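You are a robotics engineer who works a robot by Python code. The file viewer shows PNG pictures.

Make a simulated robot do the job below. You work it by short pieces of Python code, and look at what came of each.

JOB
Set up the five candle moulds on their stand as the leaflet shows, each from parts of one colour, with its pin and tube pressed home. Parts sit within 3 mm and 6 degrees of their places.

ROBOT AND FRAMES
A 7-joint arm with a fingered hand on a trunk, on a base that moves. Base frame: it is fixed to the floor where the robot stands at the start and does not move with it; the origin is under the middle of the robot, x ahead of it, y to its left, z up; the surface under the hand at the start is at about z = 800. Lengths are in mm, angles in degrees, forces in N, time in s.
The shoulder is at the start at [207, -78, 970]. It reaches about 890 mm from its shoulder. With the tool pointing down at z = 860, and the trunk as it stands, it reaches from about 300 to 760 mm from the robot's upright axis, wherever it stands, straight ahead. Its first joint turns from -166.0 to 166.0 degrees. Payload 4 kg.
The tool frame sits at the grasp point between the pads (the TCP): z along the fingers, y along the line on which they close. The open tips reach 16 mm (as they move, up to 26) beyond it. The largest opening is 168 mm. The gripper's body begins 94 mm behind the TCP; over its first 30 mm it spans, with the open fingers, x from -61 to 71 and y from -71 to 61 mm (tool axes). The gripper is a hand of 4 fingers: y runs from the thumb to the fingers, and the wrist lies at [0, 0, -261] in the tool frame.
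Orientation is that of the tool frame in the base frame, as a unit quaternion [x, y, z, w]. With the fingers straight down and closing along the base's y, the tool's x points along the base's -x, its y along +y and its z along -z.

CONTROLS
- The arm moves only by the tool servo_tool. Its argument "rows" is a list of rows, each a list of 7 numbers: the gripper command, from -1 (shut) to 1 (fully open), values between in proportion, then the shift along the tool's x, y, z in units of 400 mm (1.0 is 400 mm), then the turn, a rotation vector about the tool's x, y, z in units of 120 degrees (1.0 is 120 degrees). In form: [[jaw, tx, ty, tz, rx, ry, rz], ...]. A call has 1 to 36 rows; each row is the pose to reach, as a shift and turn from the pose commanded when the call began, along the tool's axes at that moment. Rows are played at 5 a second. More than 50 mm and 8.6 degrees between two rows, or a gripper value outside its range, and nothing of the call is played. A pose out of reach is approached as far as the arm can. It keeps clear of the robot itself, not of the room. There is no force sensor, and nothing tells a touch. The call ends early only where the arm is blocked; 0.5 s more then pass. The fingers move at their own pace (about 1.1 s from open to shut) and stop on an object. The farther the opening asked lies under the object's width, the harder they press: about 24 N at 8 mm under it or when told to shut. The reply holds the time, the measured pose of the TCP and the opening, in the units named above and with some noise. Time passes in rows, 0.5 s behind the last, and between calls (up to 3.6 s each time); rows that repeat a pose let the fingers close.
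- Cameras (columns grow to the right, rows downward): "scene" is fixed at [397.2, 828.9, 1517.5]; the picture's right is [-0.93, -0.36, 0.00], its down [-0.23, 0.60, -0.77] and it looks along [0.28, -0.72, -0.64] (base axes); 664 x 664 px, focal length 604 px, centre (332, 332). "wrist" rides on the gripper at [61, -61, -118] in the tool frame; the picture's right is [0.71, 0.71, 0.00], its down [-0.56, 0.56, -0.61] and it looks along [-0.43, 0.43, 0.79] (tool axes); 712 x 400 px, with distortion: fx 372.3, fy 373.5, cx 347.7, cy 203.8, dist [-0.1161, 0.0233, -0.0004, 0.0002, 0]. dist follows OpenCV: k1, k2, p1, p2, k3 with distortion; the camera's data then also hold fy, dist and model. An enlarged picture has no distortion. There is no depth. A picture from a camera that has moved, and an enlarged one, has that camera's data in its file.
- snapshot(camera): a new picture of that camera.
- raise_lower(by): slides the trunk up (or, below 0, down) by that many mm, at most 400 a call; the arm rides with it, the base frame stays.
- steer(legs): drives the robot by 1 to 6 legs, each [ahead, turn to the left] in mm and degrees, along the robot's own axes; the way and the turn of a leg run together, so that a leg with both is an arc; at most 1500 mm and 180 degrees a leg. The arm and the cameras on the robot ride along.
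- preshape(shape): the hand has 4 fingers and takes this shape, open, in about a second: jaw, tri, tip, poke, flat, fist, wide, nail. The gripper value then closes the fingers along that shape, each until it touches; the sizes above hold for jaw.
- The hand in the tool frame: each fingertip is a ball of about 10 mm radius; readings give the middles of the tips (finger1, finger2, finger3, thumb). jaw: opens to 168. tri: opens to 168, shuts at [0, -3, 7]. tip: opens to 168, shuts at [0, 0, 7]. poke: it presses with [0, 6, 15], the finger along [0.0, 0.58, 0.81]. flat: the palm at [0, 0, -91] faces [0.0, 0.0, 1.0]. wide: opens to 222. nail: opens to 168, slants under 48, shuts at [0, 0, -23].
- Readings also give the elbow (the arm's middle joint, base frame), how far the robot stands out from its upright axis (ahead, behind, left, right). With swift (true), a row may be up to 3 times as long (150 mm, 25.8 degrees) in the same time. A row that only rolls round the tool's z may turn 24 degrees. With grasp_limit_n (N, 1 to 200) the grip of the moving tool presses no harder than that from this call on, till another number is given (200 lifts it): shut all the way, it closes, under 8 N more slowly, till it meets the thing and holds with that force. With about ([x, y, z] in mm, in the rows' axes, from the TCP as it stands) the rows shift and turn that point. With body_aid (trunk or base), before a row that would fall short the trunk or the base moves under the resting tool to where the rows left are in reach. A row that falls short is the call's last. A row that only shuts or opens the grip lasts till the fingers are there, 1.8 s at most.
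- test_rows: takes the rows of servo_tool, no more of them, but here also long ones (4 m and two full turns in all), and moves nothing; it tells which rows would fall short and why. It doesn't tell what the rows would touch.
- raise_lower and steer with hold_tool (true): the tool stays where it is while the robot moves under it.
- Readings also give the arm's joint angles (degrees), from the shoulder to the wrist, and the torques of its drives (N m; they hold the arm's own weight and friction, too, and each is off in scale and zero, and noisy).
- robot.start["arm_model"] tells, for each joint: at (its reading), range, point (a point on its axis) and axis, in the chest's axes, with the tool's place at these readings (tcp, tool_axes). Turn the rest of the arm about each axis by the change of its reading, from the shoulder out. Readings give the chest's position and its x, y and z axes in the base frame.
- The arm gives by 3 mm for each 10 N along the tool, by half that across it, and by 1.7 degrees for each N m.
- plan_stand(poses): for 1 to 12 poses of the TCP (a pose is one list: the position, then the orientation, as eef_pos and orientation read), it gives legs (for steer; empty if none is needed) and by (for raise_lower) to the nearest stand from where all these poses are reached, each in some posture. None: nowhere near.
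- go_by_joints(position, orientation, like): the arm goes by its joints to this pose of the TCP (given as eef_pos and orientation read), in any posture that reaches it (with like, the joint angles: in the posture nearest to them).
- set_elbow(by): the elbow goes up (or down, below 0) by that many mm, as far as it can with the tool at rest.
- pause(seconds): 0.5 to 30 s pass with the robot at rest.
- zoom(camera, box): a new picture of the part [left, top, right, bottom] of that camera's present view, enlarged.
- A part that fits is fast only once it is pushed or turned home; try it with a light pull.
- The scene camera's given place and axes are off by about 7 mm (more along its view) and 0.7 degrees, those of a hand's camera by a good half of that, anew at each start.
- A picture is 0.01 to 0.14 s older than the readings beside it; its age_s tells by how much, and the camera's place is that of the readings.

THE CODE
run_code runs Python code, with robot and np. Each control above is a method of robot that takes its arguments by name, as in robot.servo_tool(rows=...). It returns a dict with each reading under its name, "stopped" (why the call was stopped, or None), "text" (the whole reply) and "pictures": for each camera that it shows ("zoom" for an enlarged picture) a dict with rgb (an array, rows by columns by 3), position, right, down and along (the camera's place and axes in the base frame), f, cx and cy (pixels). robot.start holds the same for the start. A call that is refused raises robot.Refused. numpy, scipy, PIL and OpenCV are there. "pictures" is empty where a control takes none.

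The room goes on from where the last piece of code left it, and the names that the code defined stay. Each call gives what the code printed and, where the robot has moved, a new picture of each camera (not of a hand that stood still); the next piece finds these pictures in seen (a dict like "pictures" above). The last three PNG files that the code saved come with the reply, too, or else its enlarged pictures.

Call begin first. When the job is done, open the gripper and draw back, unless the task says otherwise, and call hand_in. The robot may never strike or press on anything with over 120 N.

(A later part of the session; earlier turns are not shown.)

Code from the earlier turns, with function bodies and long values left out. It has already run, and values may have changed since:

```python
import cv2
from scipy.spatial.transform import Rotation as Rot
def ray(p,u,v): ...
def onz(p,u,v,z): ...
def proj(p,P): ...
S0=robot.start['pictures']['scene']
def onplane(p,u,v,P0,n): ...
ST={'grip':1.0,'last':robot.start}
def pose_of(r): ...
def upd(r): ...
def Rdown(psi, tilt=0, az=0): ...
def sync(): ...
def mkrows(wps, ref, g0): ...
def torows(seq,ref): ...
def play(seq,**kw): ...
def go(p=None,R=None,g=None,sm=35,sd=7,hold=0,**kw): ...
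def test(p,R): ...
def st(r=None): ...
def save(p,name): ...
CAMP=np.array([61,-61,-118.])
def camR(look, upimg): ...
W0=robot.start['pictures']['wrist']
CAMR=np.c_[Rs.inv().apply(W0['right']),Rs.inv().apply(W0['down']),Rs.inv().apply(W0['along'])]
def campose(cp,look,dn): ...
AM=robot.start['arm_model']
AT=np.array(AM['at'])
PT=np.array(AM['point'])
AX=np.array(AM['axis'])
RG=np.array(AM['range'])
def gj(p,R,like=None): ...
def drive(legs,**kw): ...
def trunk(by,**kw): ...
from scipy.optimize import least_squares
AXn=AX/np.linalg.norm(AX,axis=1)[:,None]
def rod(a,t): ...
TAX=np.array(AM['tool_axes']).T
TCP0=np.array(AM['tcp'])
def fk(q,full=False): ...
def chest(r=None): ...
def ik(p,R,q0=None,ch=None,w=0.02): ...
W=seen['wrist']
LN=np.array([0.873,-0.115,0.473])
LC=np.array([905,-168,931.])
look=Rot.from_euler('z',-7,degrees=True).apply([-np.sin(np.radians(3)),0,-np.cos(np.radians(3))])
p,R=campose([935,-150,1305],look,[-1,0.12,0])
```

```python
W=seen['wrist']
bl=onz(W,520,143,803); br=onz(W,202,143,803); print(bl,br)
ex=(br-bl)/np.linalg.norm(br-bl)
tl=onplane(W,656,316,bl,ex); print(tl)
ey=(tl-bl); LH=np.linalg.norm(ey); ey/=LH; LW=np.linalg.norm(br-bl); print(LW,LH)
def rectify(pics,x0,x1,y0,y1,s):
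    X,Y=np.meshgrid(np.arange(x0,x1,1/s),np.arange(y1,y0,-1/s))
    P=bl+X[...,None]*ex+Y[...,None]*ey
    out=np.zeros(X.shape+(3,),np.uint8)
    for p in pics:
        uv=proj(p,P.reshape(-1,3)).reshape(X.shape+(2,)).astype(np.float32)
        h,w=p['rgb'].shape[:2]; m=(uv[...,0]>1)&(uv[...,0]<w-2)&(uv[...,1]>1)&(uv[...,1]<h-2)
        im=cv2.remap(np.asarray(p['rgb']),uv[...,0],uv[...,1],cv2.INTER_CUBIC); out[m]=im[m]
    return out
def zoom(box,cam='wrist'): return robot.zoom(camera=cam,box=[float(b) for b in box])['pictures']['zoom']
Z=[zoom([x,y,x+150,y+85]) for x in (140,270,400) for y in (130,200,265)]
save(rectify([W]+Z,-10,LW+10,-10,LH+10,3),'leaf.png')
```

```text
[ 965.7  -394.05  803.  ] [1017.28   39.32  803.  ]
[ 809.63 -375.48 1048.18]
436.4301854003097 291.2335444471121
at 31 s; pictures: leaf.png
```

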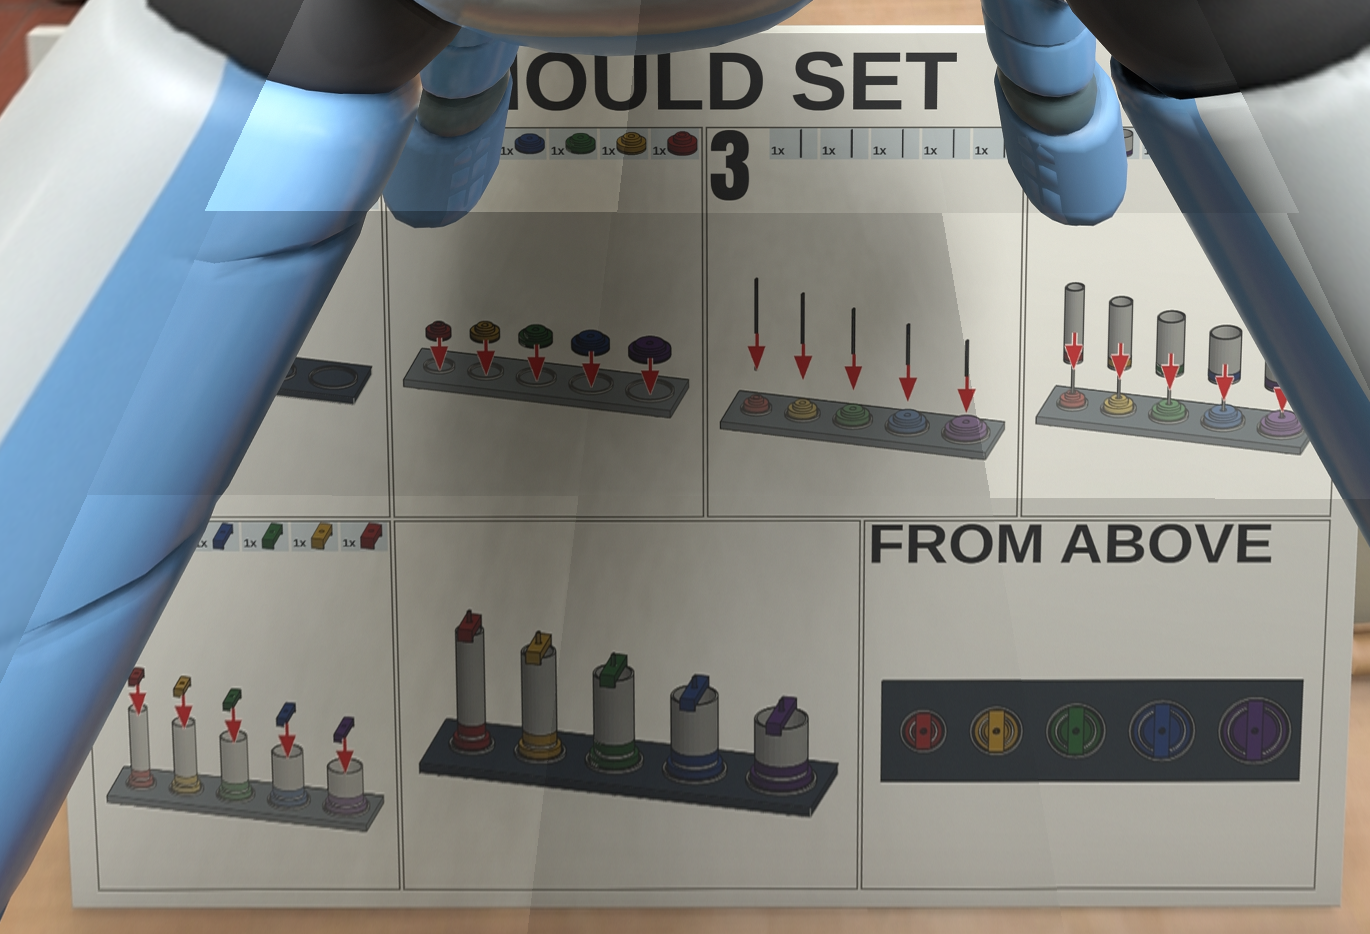

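```python
def leafzoom(x0,x1,y0,y1,s,name,n=2):
    W=robot.snapshot(camera='wrist')['pictures']['wrist']; Z=[]
    xs=np.linspace(x0,x1,n+1); ys=np.linspace(y0,y1,n+1)
    for i in range(n):
        for j in range(n):
            uv=proj(W,[bl+x*ex+y*ey for x in xs[i:i+2] for y in ys[j:j+2]])
            a=np.maximum(uv.min(0)-6,0);b=np.minimum(uv.max(0)+6,[712,400]); Z.append(zoom([*a,*b]))
    im=rectify([W]+Z,x0,x1,y0,y1,s); save(im,name)
leafzoom(110,330,0,270,5,'leaf_mid.png')
p,R=campose([935,-70,1290],look,[-1,0.12,0]); go(p,R,sm=25);st()
leafzoom(220,440,0,280,4.5,'leaf_r.png')
p,R=campose([905,-290,1290],look,[-1,0.12,0]); print(ik(p,R)); go(p,R,sm=25);st()
leafzoom(-10,220,0,295,4.5,'leaf_l.png')
```

```text
pos [ 933.4  -72.2 1143.6] err [ 1.66 -2.44 -0.27] angerr [ 0.06 -0.06 -0.1 ] gap 167.8 q [27.4, -43.7, 53.9, 16.5, 37.5, 72.6, 114.0] base [108.5, -11.0, -4.8] trunk [-587.0, 3.0] t 32.5
(array([ 36.27, -20.1 ,  46.58,  30.58, -21.  ,  67.35, 142.81]), np.float64(0.24528309434756215))
pos [ 902.1 -290.4 1143.6] err [ 0.36 -0.64 -0.27] angerr [ 0.02 -0.08 -0.01] gap 167.8 q [38.0, -21.9, 49.8, 24.8, -23.5, 69.7, 145.6] base [108.5, -11.0, -4.8] trunk [-587.0, 3.0] t 34.7
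at 35 s; pictures: scene, wrist, leaf_mid.png, leaf_r.png, leaf_l.png
```

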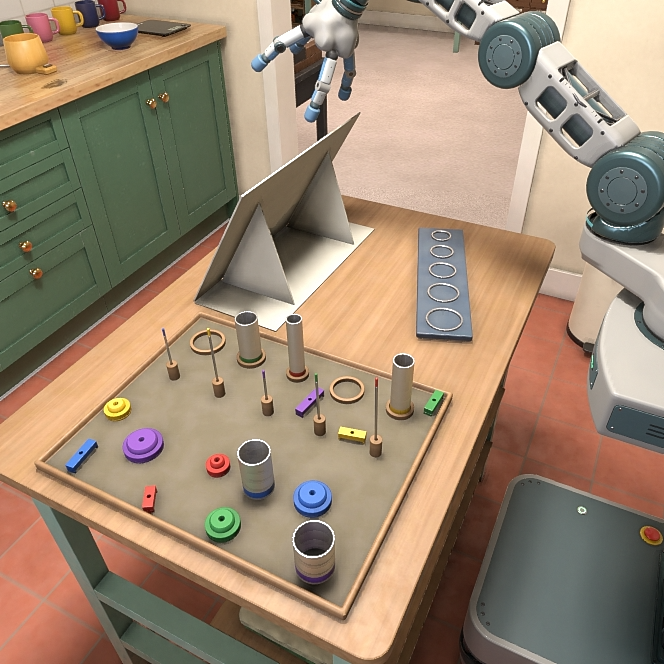

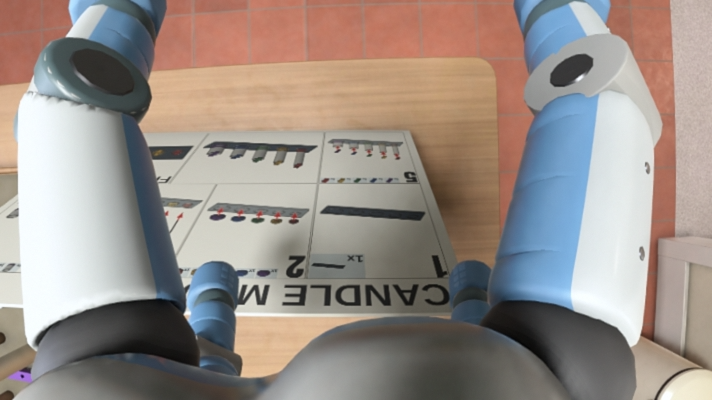

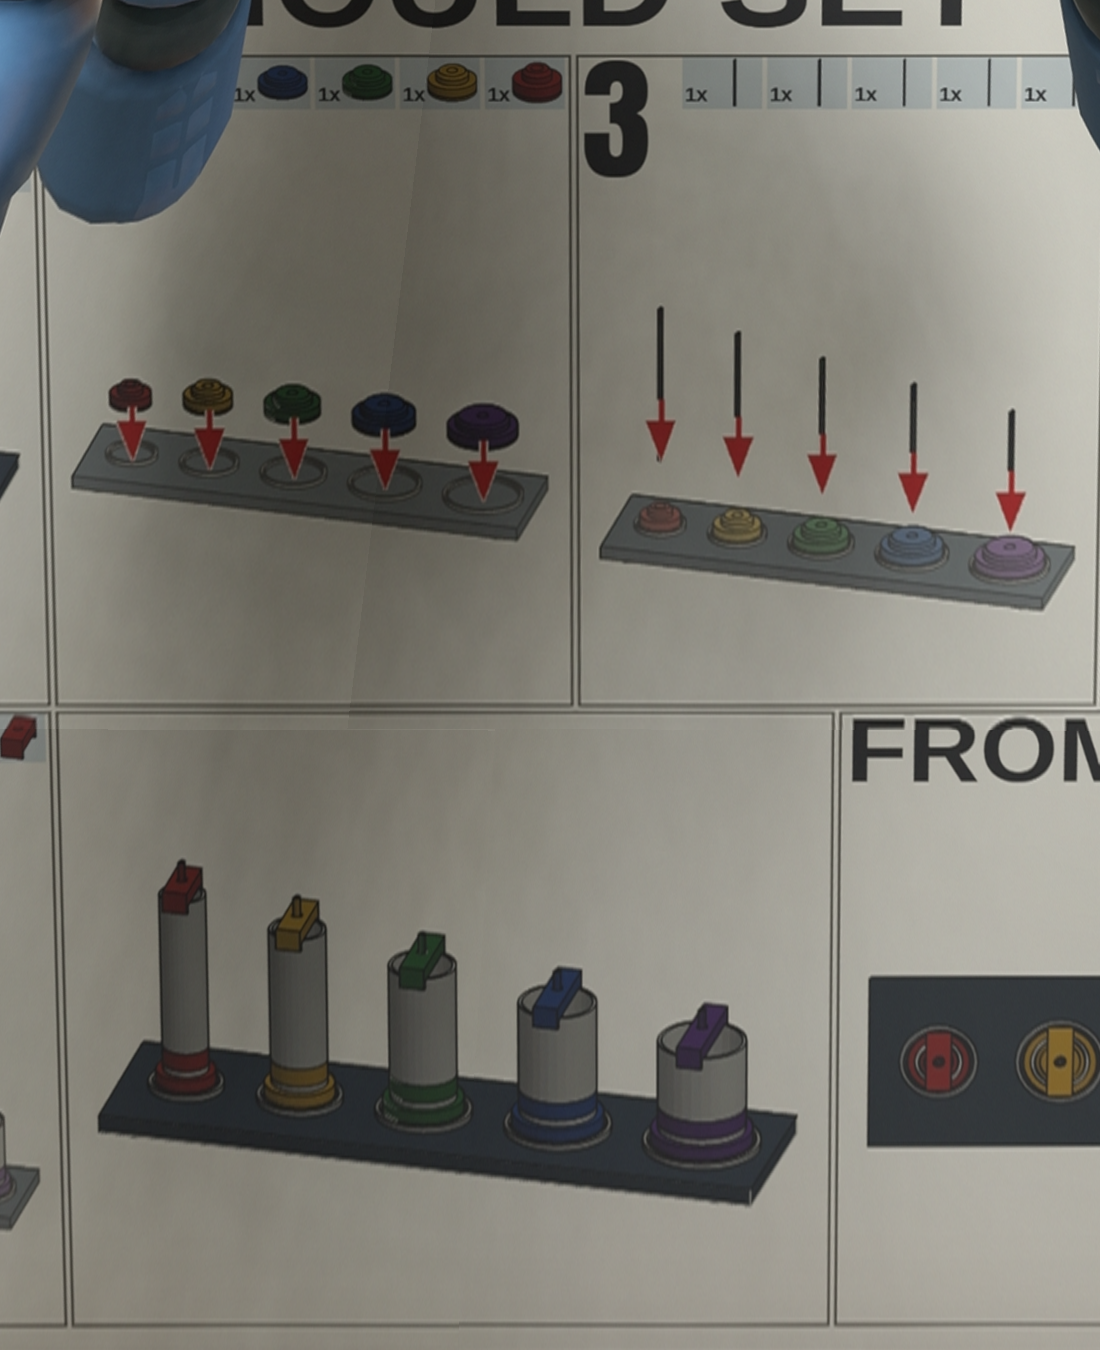

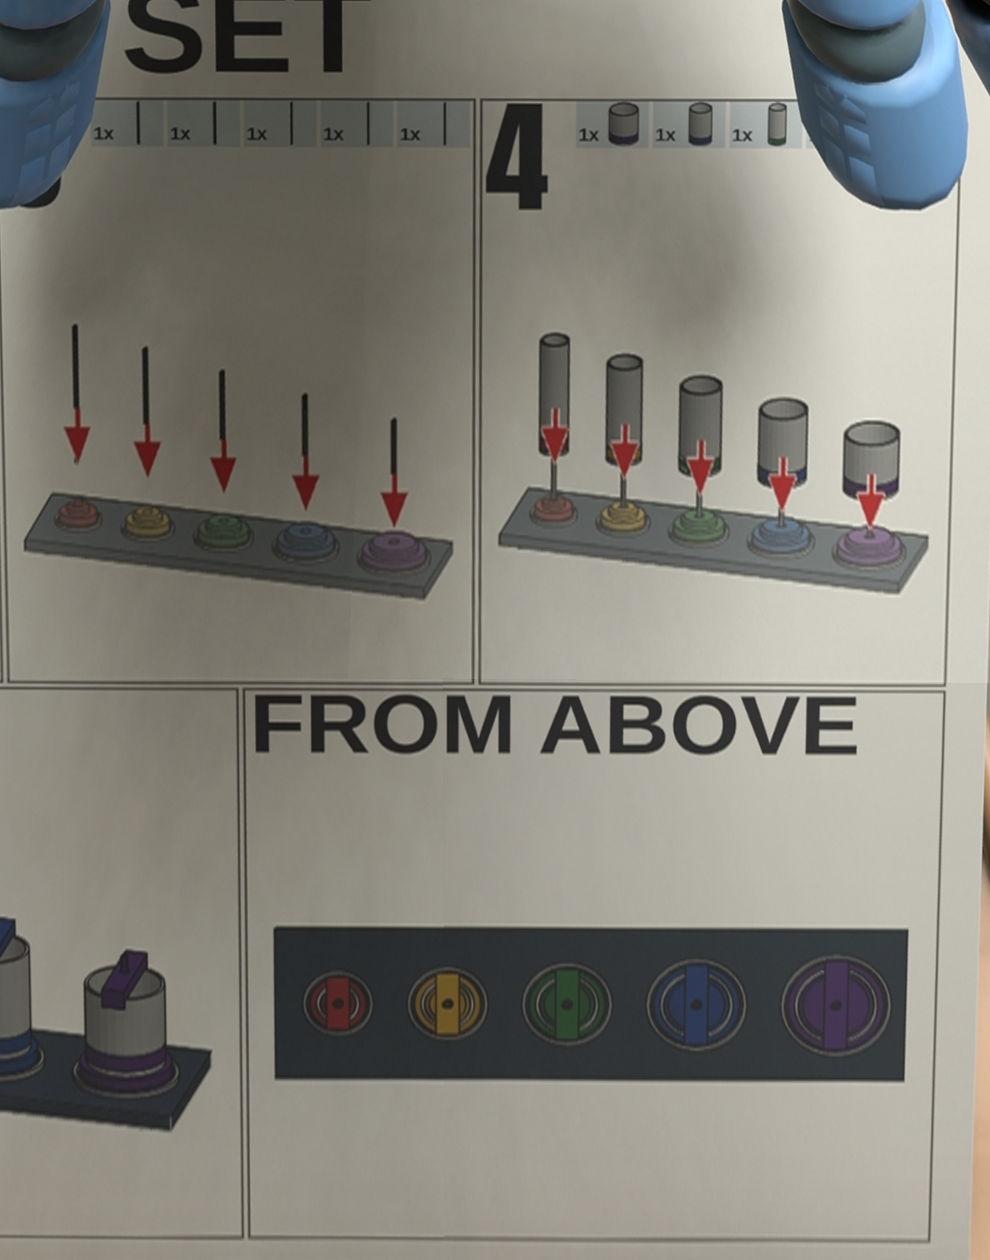

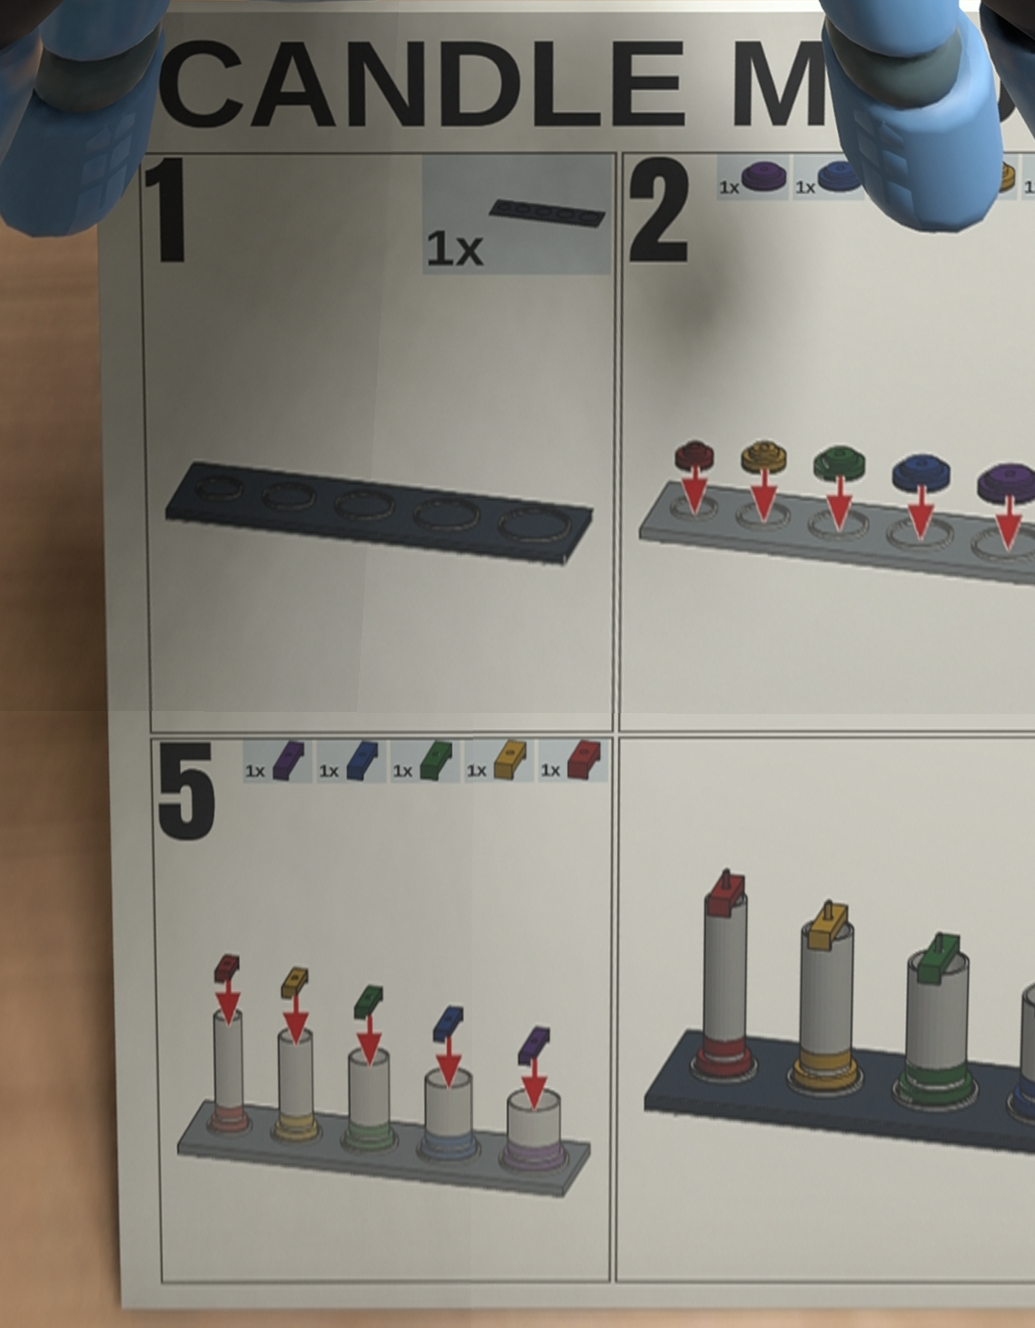

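```python
leafzoom(120,220,60,110,10,'leaf_tip.png',n=1)
p,R=pose_of(ST['last'])
go([800,-230,1200],R,sm=25);go([620,-170,1200],Rdown(-232));st()
go([600,-170,1180],Rdown(-140));go([560,-170,1150],Rdown(-50));st()
```

```text
pos [ 621.2 -169.4 1200.3] err [1.2 0.6 0.3] angerr [-0.1  -0.46  0.05] gap 167.8 q [30.9, -25.2, 2.7, 74.9, 0.1, 102.0, 131.2] base [108.5, -10.9, -4.8] trunk [-587.0, 3.0] t 38.0
pos [ 561.4 -170.4 1148.7] err [ 1.4 -0.4 -1.3] angerr [-0.   -0.   -0.16] gap 167.8 q [56.3, -58.7, -2.1, 90.6, -1.9, 91.5, -40.4] base [108.5, -11.0, -4.8] trunk [-587.0, 3.0] t 44.4
at 44 s; pictures: scene, wrist, leaf_tip.png
```

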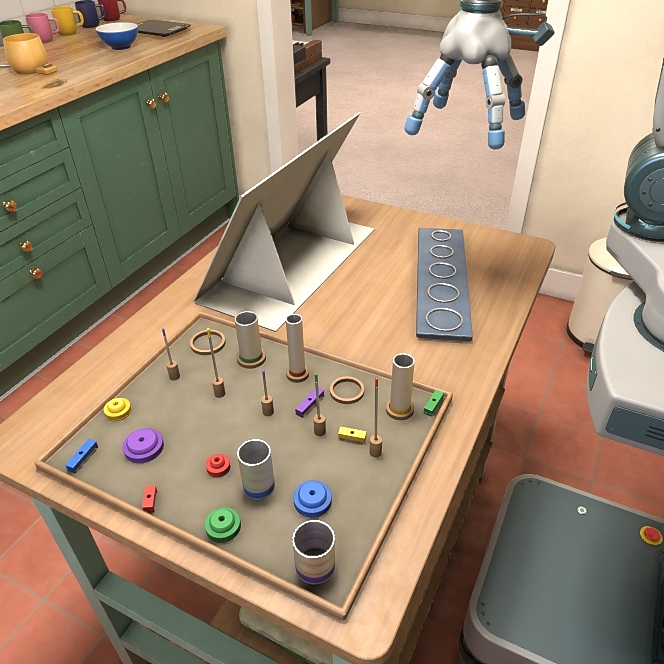

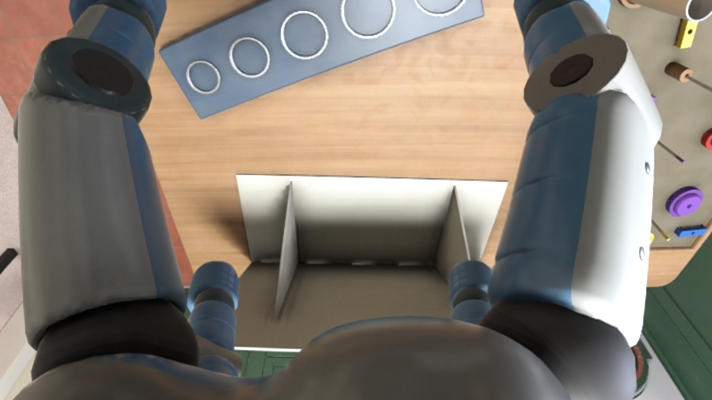

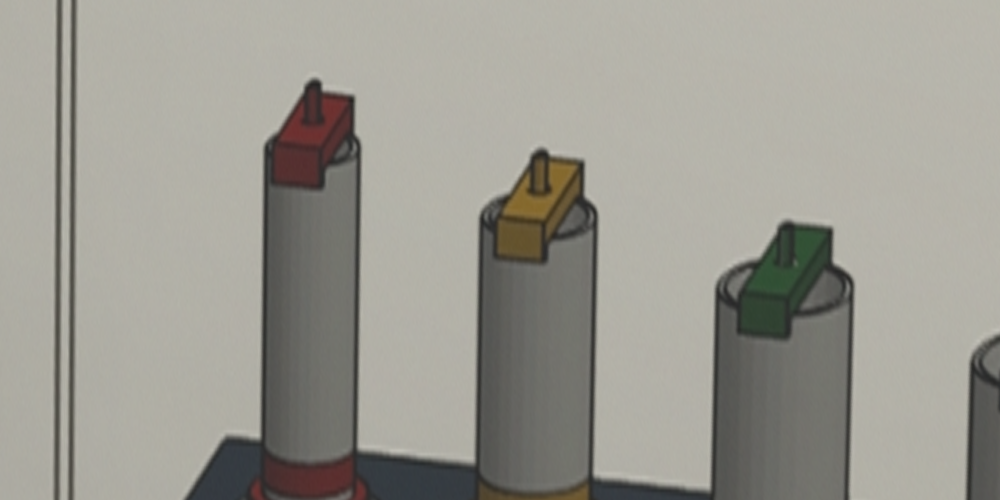

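```python
go([520,0,1090],Rdown(-50));st()
def grip(g,hold=1,**kw):
    return play([(ST['cmd'][0],ST['cmd'][1],g)]*hold,**kw)
def shape(s):
    r=upd(robot.preshape(shape=s)); ST['grip']=1.0; return r
def snap(cam='wrist'): return robot.snapshot(camera=cam)['pictures'][cam]
def zoomat(P,rad,cam='scene',ref=None):
    ref=ref or (S0 if cam=='scene' else snap('wrist'))
    uv=proj(ref,P)[0]; d=(np.array(P)-ref['position'])@ref['along']; h=rad*ref['f']/d
    a=1 if cam=='scene' else 712/400
    return zoom([uv[0]-h*a,uv[1]-h,uv[0]+h*a,uv[1]+h],cam)
def mosaic(ims,nc,name,h=None):
    ims=[np.asarray(i['rgb'] if isinstance(i,dict) else i) for i in ims]
    if h: ims=[cv2.resize(i,(int(i.shape[1]*h/i.shape[0]),h),interpolation=cv2.INTER_AREA) for i in ims]
    rows=[ims[i:i+nc] for i in range(0,len(ims),nc)]
    Hs=[max(i.shape[0] for i in r) for r in rows]; Wd=max(sum(i.shape[1] for i in r) for r in rows)
    out=np.zeros((sum(Hs),Wd,3),np.uint8);y=0
    for r,H in zip(rows,Hs):
        x=0
        for i in r: out[y:y+i.shape[0],x:x+i.shape[1]]=i; x+=i.shape[1]
        y+=H
    save(out,name)
ims=[];FT={}
for s in ['jaw','tri','tip','nail']:
    shape(s);FT[s]=[]
    for g in [0,-0.3,-0.5,-0.75,-1]:
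        r=grip(g); print(s,g,r['finger_gap'],r['fingertips']);FT[s].append((g,r['finger_gap'],r['fingertips']))
        if g in(-0.5,-1): ims+= [zoomat([520,0,1140],140),r['pictures']['wrist'] if 'wrist' in r['pictures'] else snap()]
mosaic(ims,4,'shapes.png',h=320)
```

```text
pos [ 519.6   -0.3 1088.1] err [-0.4 -0.3 -1.9] angerr [-0.26 -0.01 -0.21] gap 167.8 q [41.5, -76.3, -11.3, 112.0, 1.3, 79.2, -11.2] base [108.5, -11.0, -4.8] trunk [-587.0, 3.0] t 46.1
jaw 0 84.1 [[52.3, -0.5, 6.9], [-0.6, 52.3, 7.2], [-51.8, -0.4, 7.1], [-0.2, -51.4, 6.0]]
jaw -0.3 57.6 [[39.0, -0.5, 6.7], [0.4, 39.2, 7.4], [-39.0, -0.4, 7.2], [-0.2, -38.5, 7.5]]
jaw -0.5 39.6 [[24.0, 0.2, 3.8], [0.2, 24.0, 4.2], [-24.3, -0.3, 3.7], [-0.3, -25.3, 5.3]]
jaw -0.75 21.7 [[13.4, 0.3, 3.0], [0.1, 13.5, 3.8], [-12.8, 0.1, 3.2], [-0.4, -16.5, 3.9]]
jaw -1 0.0 [[11.4, 0.2, 7.5], [-0.2, 9.1, 7.8], [-11.5, 0.2, 7.9], [0.1, -7.8, 8.1]]
tri 0 82.7 [[51.3, 0.0, 7.3], [0.3, 50.2, 7.0], [-51.2, -0.1, 7.2], [0.6, -51.0, 5.9]]
tri -0.3 57.9 [[37.6, -0.1, 7.3], [0.5, 37.3, 5.5], [-38.5, -0.5, 7.4], [0.7, -39.1, 6.8]]
tri -0.5 42.1 [[29.2, 0.1, 5.3], [0.7, 31.0, 6.3], [-29.1, 1.1, 6.2], [0.4, -29.9, 5.9]]
tri -0.75 20.6 [[12.9, -0.4, 3.4], [0.2, 12.9, 3.6], [-14.4, 0.2, 4.3], [0.0, -16.1, 3.9]]
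tri -1 0.0 [[10.2, -0.4, 7.5], [-0.2, 10.0, 8.4], [-9.1, 0.4, 7.8], [0.1, -10.7, 6.5]]
tip 0 83.4 [[124.0, -0.5, -11.8], [0.2, 50.9, 7.4], [-123.5, -0.6, -12.4], [0.0, -52.1, 6.0]]
tip -0.3 56.8 [[124.2, 0.2, -13.3], [-0.7, 37.5, 7.4], [-124.3, -0.2, -12.5], [-0.9, -37.8, 6.9]]
tip -0.5 43.2 [[123.3, -0.1, -11.4], [0.5, 28.5, 5.8], [-124.3, -0.2, -12.5], [0.4, -31.3, 6.4]]
tip -0.75 21.9 [[123.3, -0.1, -11.4], [0.4, 17.5, 4.7], [-123.9, 0.0, -11.9], [-0.3, -19.0, 6.6]]
tip -1 0.1 [[123.3, -0.1, -11.4], [-0.3, 7.7, 6.8], [-123.9, 0.0, -11.9], [-0.7, -6.2, 5.8]]
nail 0 82.6 [[124.3, -0.8, -13.4], [0.3, 51.0, 6.2], [-123.8, 0.6, -13.2], [0.3, -51.4, 6.9]]
nail -0.3 59.9 [[118.8, -0.1, -8.5], [-0.2, 29.0, -11.0], [-119.4, -0.7, -8.1], [0.4, -31.4, -10.2]]
nail -0.5 42.1 [[123.9, 0.3, -11.7], [0.0, 30.3, -24.2], [-123.6, -0.3, -12.8], [0.3, -30.5, -22.5]]
nail -0.75 20.6 [[121.9, -0.3, -11.1], [-0.4, 17.3, -26.6], [-122.2, 0.3, -10.0], [0.2, -18.4, -25.7]]
nail -1 0.0 [[122.8, -0.8, -12.4], [0.0, 8.1, -22.3], [-124.2, 0.1, -11.5], [0.3, -7.2, -22.8]]
at 78 s; pictures: scene, wrist, shapes.png
```

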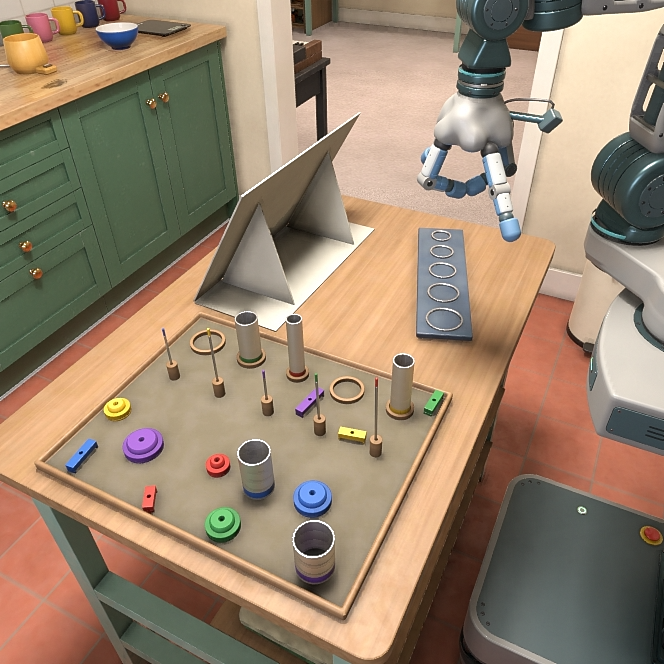

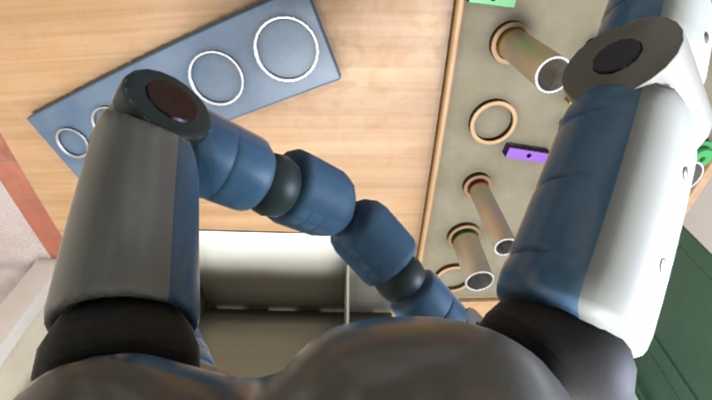

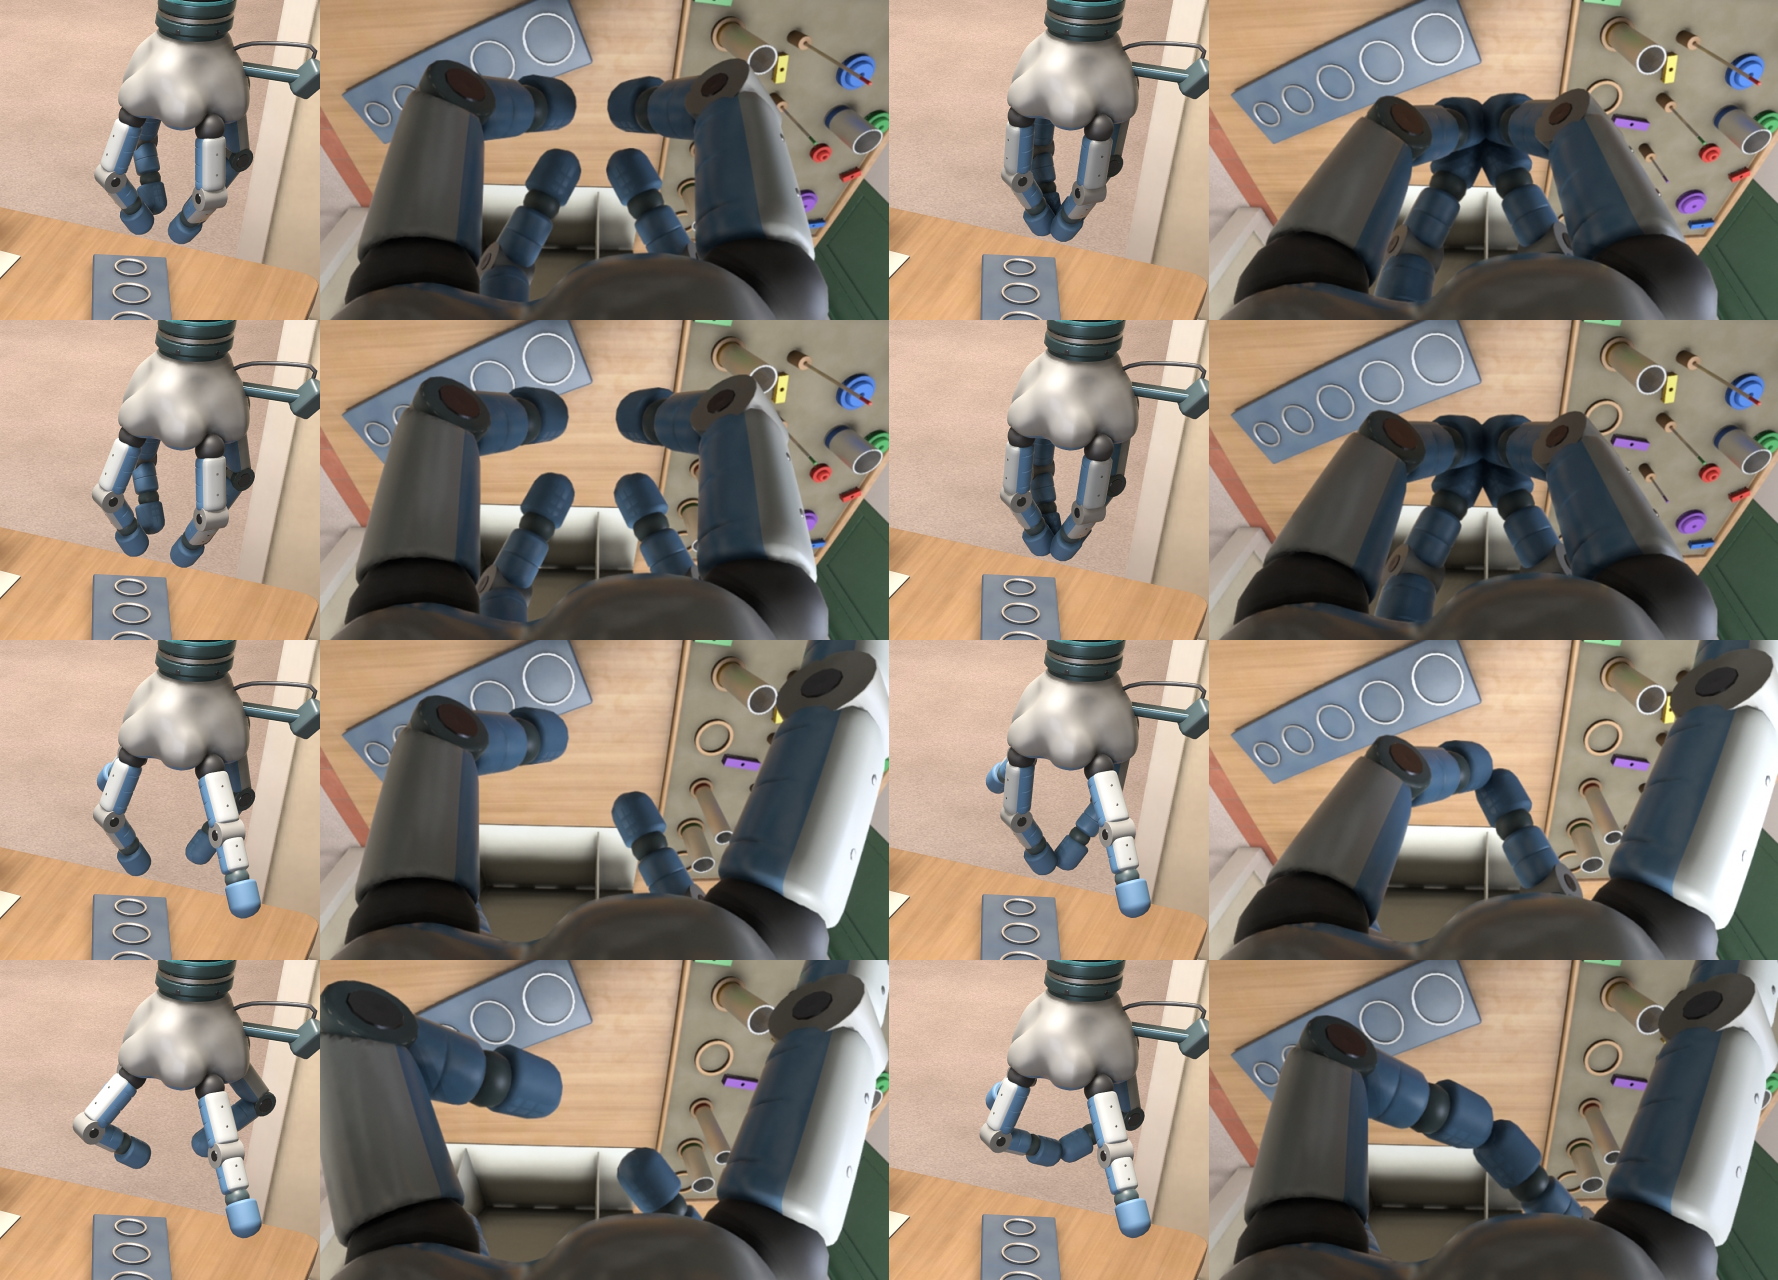

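```python
shape('jaw')
def view(T,dist,psi,tilt=0,up=12):
    # tool pose so that point T lies 'up' degrees above the picture's middle, at distance dist
    R=Rdown(psi,-tilt,psi+45); C=R.as_matrix()@CAMR
    d=C@np.array([0,-np.sin(np.radians(up)),np.cos(np.radians(up))])
    return np.array(T)-d*dist-R.apply(CAMP),R
def shot(box=None):
    p=zoom(box) if box is not None else snap(); p['tool']=pose_of(ST['last']); p['q']=ST['last']['joint angles']; return p
CAL=[]
T=[570,-200,812]
for psi,tilt in [(-50,0),(-135,0),(-225,0),(40,0),(-135,20),(-50,15)]:
    p,R=view(T,290,psi,tilt); q,e=ik(p,R); print(psi,tilt,p,q,e)
```

```text
-50 0 [ 529.81 -196.16  954.88] [ 62.7  -62.27   3.06 124.85   0.    52.09 -45.23] 0.005697310952167075
-135 0 [ 570.32 -159.62  954.88] [ 56.96 -62.17   7.81 118.94   0.    53.24  45.4 ] 0.004744331918257429
-225 0 [ 610.38 -200.32  954.88] [ 56.4  -55.    15.68 108.34   0.    55.98 128.8 ] 0.0045939482796747986
40 0 [ 566.16 -240.19  954.88] [  63.17  -56.04   11.58  113.99    0.     54.43 -141.94] 0.0047367078643721005
-135 20 [ 570.32 -210.93  960.08] [ 60.15 -36.06  17.89 109.34 -34.41  58.02  44.73] 0.035021607296795064
-50 15 [ 568.02 -199.5   960.46] [ 54.22 -52.21  19.92 102.95   1.53  72.11 -48.2 ] 0.005557251993622978
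at 79 s; pictures: scene, wrist
```

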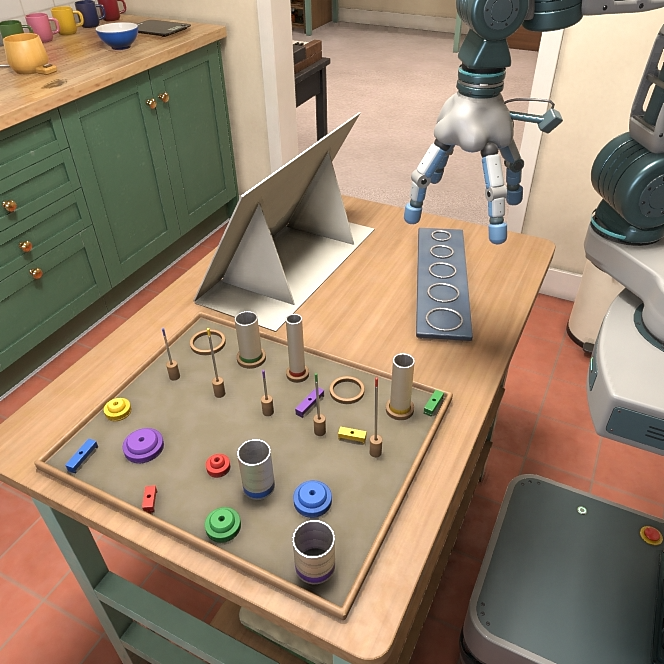

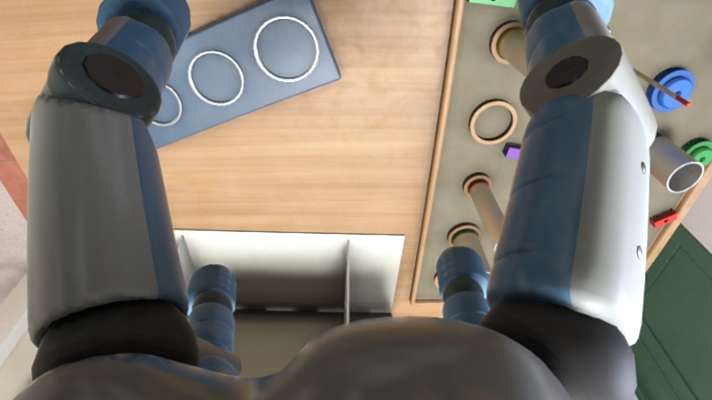

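```python
RINGS=[onz(W0,*uv,815) for uv in [(356,118),(293,86),(230,53),(168,22)]]
RINGS.append(RINGS[-1]+(RINGS[-1]-RINGS[-2])*0.9); print(np.array(RINGS))
def visible(uv):
    u,v=uv; return 175<u<505 and 25<v<250
def shots(pts,rad):
    W=shot(); out={'full':W}
    for i,P in (pts.items() if isinstance(pts,dict) else enumerate(pts)):
        uv=proj(W,P)[0]
        if visible(uv):
            z=zoomat(P,rad,'wrist',W); z['tool']=W['tool']; out[i]=z
    return out
go([540,-170,1050],Rdown(-50))
for psi,tilt in [(40,0),(-50,0),(-50,18),(-135,0),(-135,20),(-225,0)]:
    p,R=view(T,290,psi,tilt); go(p,R); robot.pause(seconds=0.5); upd(robot.pause(seconds=0.5)); st(); CAL.append(shots(RINGS,48))
mosaic([c['full'] for c in CAL],2,'cal.png')
mosaic([v for k,v in CAL[3].items() if k!='full'],2,'cal2.png')
```

```text
[[ 537.08  -67.3   815.  ]
 [ 560.35 -148.11  815.  ]
 [ 580.21 -223.76  815.  ]
 [ 599.36 -293.49  815.  ]
 [ 616.6  -356.26  815.  ]]
pos [ 565.7 -239.6  952.6] err [-0.46  0.59 -2.28] angerr [ 0.18  0.19 -0.23] gap 167.9 q [69.7, -63.7, 15.1, 109.6, -0.1, 55.5, -140.5] base [108.5, -11.0, -4.8] trunk [-587.0, 3.0] t 85.0
pos [ 529.9 -195.4  952.2] err [ 0.09  0.76 -2.68] angerr [ 0.06 -0.15 -0.05] gap 167.9 q [66.1, -66.3, 4.9, 122.9, -0.2, 52.0, -44.5] base [108.5, -11.0, -4.8] trunk [-587.0, 3.0] t 89.0
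pos [ 577.4 -200.2  959.6] err [ 1.64 -0.02 -0.77] angerr [-0.12  0.17 -0.05] gap 167.9 q [53.7, -51.7, 24.3, 97.3, 2.6, 76.3, -49.2] base [108.5, -11.0, -4.8] trunk [-587.0, 3.0] t 91.1
pos [ 571.8 -159.1  954. ] err [ 1.48  0.52 -0.88] angerr [ 0.15 -0.06  0.03] gap 167.9 q [49.5, -52.1, 4.6, 123.2, -0.3, 52.2, 43.2] base [108.5, -11.0, -4.8] trunk [-587.0, 3.0] t 95.1
Traceback (most recent call last):
  File "code17", line 15, in <module>
    p,R=view(T,290,psi,tilt); go(p,R); robot.pause(seconds=0.5); upd(robot.pause(seconds=0.5)); st(); CAL.append(shots(RINGS,48))
                                                                                                                 ~~~~~^^^^^^^^^^
  File "code17", line 11, in shots
    z=zoomat(P,rad,'wrist',W); z['tool']=W['tool']; out[i]=z
  File "code15", line 12, in zoomat
    return zoom([uv[0]-h*a,uv[1]-h,uv[0]+h*a,uv[1]+h],cam)
  File "code12", line 16, in zoom
    def zoom(box,cam='wrist'): return robot.zoom(camera=cam,box=[float(b) for b in box])['pictures']['zoom']
                                      ~~~~~~~~~~^^^^^^^^^^^^^^^^^^^^^^^^^^^^^^^^^^^^^^^^
Refused: -11.472768188359979 is not a number from 0 to 400
at 95 s; pictures: scene, wrist, 137_zoom.png, 138_zoom.png, 139_zoom.png
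```

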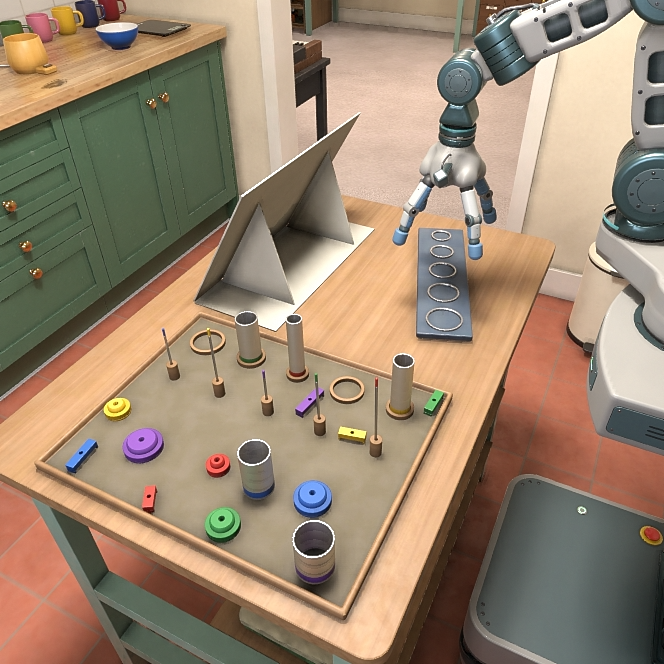

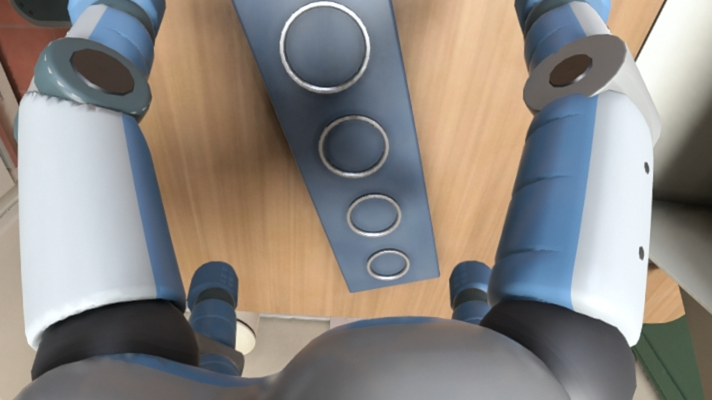

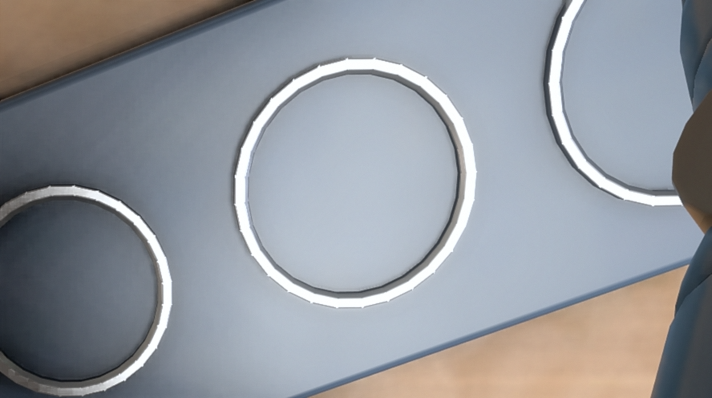

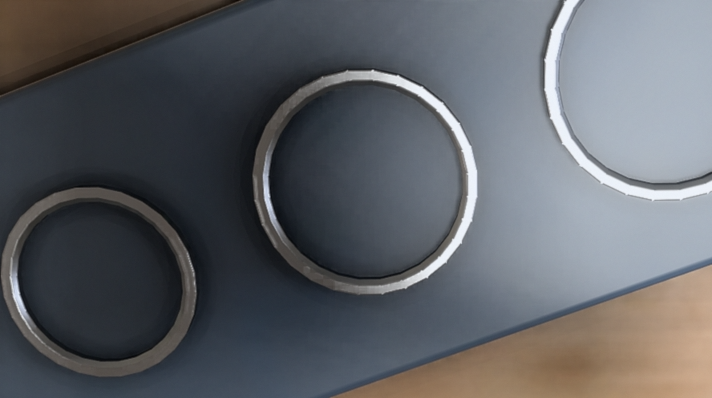

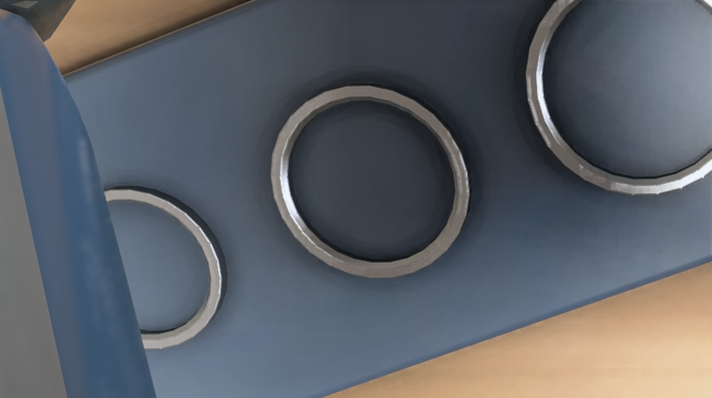

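```python
def zoom(box,cam='wrist'):
    Wd,H=(712,400) if cam=='wrist' else (664,664); l,t,r_,b=[float(x) for x in box]
    if r_-l>Wd: l,r_=0,Wd
    if b-t>H: t,b=0,H
    dx=max(0,-l)-max(0,r_-Wd); dy=max(0,-t)-max(0,b-H)
    p=robot.zoom(camera=cam,box=[max(0,l+dx),max(0,t+dy),min(Wd,r_+dx),min(H,b+dy)])['pictures']['zoom']; p['cam']=cam; p['tool']=pose_of(ST['last']); return p
def settle(t=0.5): return upd(robot.pause(seconds=t))
CAL.append(shots(RINGS,48))
for psi,tilt,TT in [(-135,20,T),(-225,0,T),(-225,0,[590,-290,812]),(-135,10,[545,-100,812]),(-50,10,[545,-100,812]),(-50,0,[600,-310,812])]:
    p,R=view(TT,290,psi,tilt); go(p,R); settle(); st(); CAL.append(shots(RINGS,48))
mosaic([c['full'] for c in CAL],3,'cal.png',h=300)
print([list(c.keys()) for c in CAL])
```

```text
pos [ 570.4 -211.3  958.9] err [ 0.08 -0.37 -1.18] angerr [-0.03 -0.03 -0.26] gap 167.9 q [58.3, -33.2, 17.4, 110.3, -34.2, 57.8, 43.6] base [108.5, -11.0, -4.8] trunk [-587.0, 3.0] t 96.6
pos [ 610.4 -200.7  953.3] err [ 0.02 -0.38 -1.58] angerr [ 0.15  0.06 -0.18] gap 167.9 q [36.6, -27.7, 8.7, 117.9, -0.2, 53.5, 121.7] base [108.5, -11.0, -4.8] trunk [-587.0, 3.0] t 100.3
pos [ 629.2 -289.3  954. ] err [-1.18  1.02 -0.88] angerr [ 0.04  0.11 -0.28] gap 167.9 q [40.8, -21.0, 18.8, 104.1, -0.2, 57.3, 110.8] base [108.5, -11.0, -4.8] trunk [-587.0, 3.0] t 101.8
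pos [547.5 -87.3 958.3] err [ 2.18 -2.25 -1.42] angerr [ 0.17 -0.26 -0.03] gap 167.9 q [45.1, -47.3, -2.0, 131.4, -16.0, 49.9, 54.8] base [108.5, -11.0, -4.8] trunk [-587.0, 3.0] t 105.2
pos [532.1 -96.7 959. ] err [ 1.97  1.68 -0.72] angerr [ 0.14  0.07 -0.  ] gap 167.9 q [50.1, -62.4, 6.5, 120.6, -5.1, 62.6, -28.1] base [108.5, -11.0, -4.8] trunk [-587.0, 3.0] t 108.9
pos [ 560.  -308.1  955.1] err [ 0.19 -1.94  0.22] angerr [0.15 0.06 0.1 ] gap 167.9 q [65.0, -47.3, 15.2, 109.1, -0.2, 55.8, -62.4] base [108.5, -11.0, -4.8] trunk [-587.0, 3.0] t 111.1
[['full', 0, 1, 2], ['full', 1, 2, 3], ['full', 1, 2, 3], ['full', 1, 2, 3], ['full', 1, 2, 3], ['full', 0, 1, 2, 3], ['full', 1, 2, 3, 4], ['full', 0, 1], ['full', 0, 1, 2], ['full', 2, 3, 4]]
at 111 s; pictures: scene, wrist, cal.png
```

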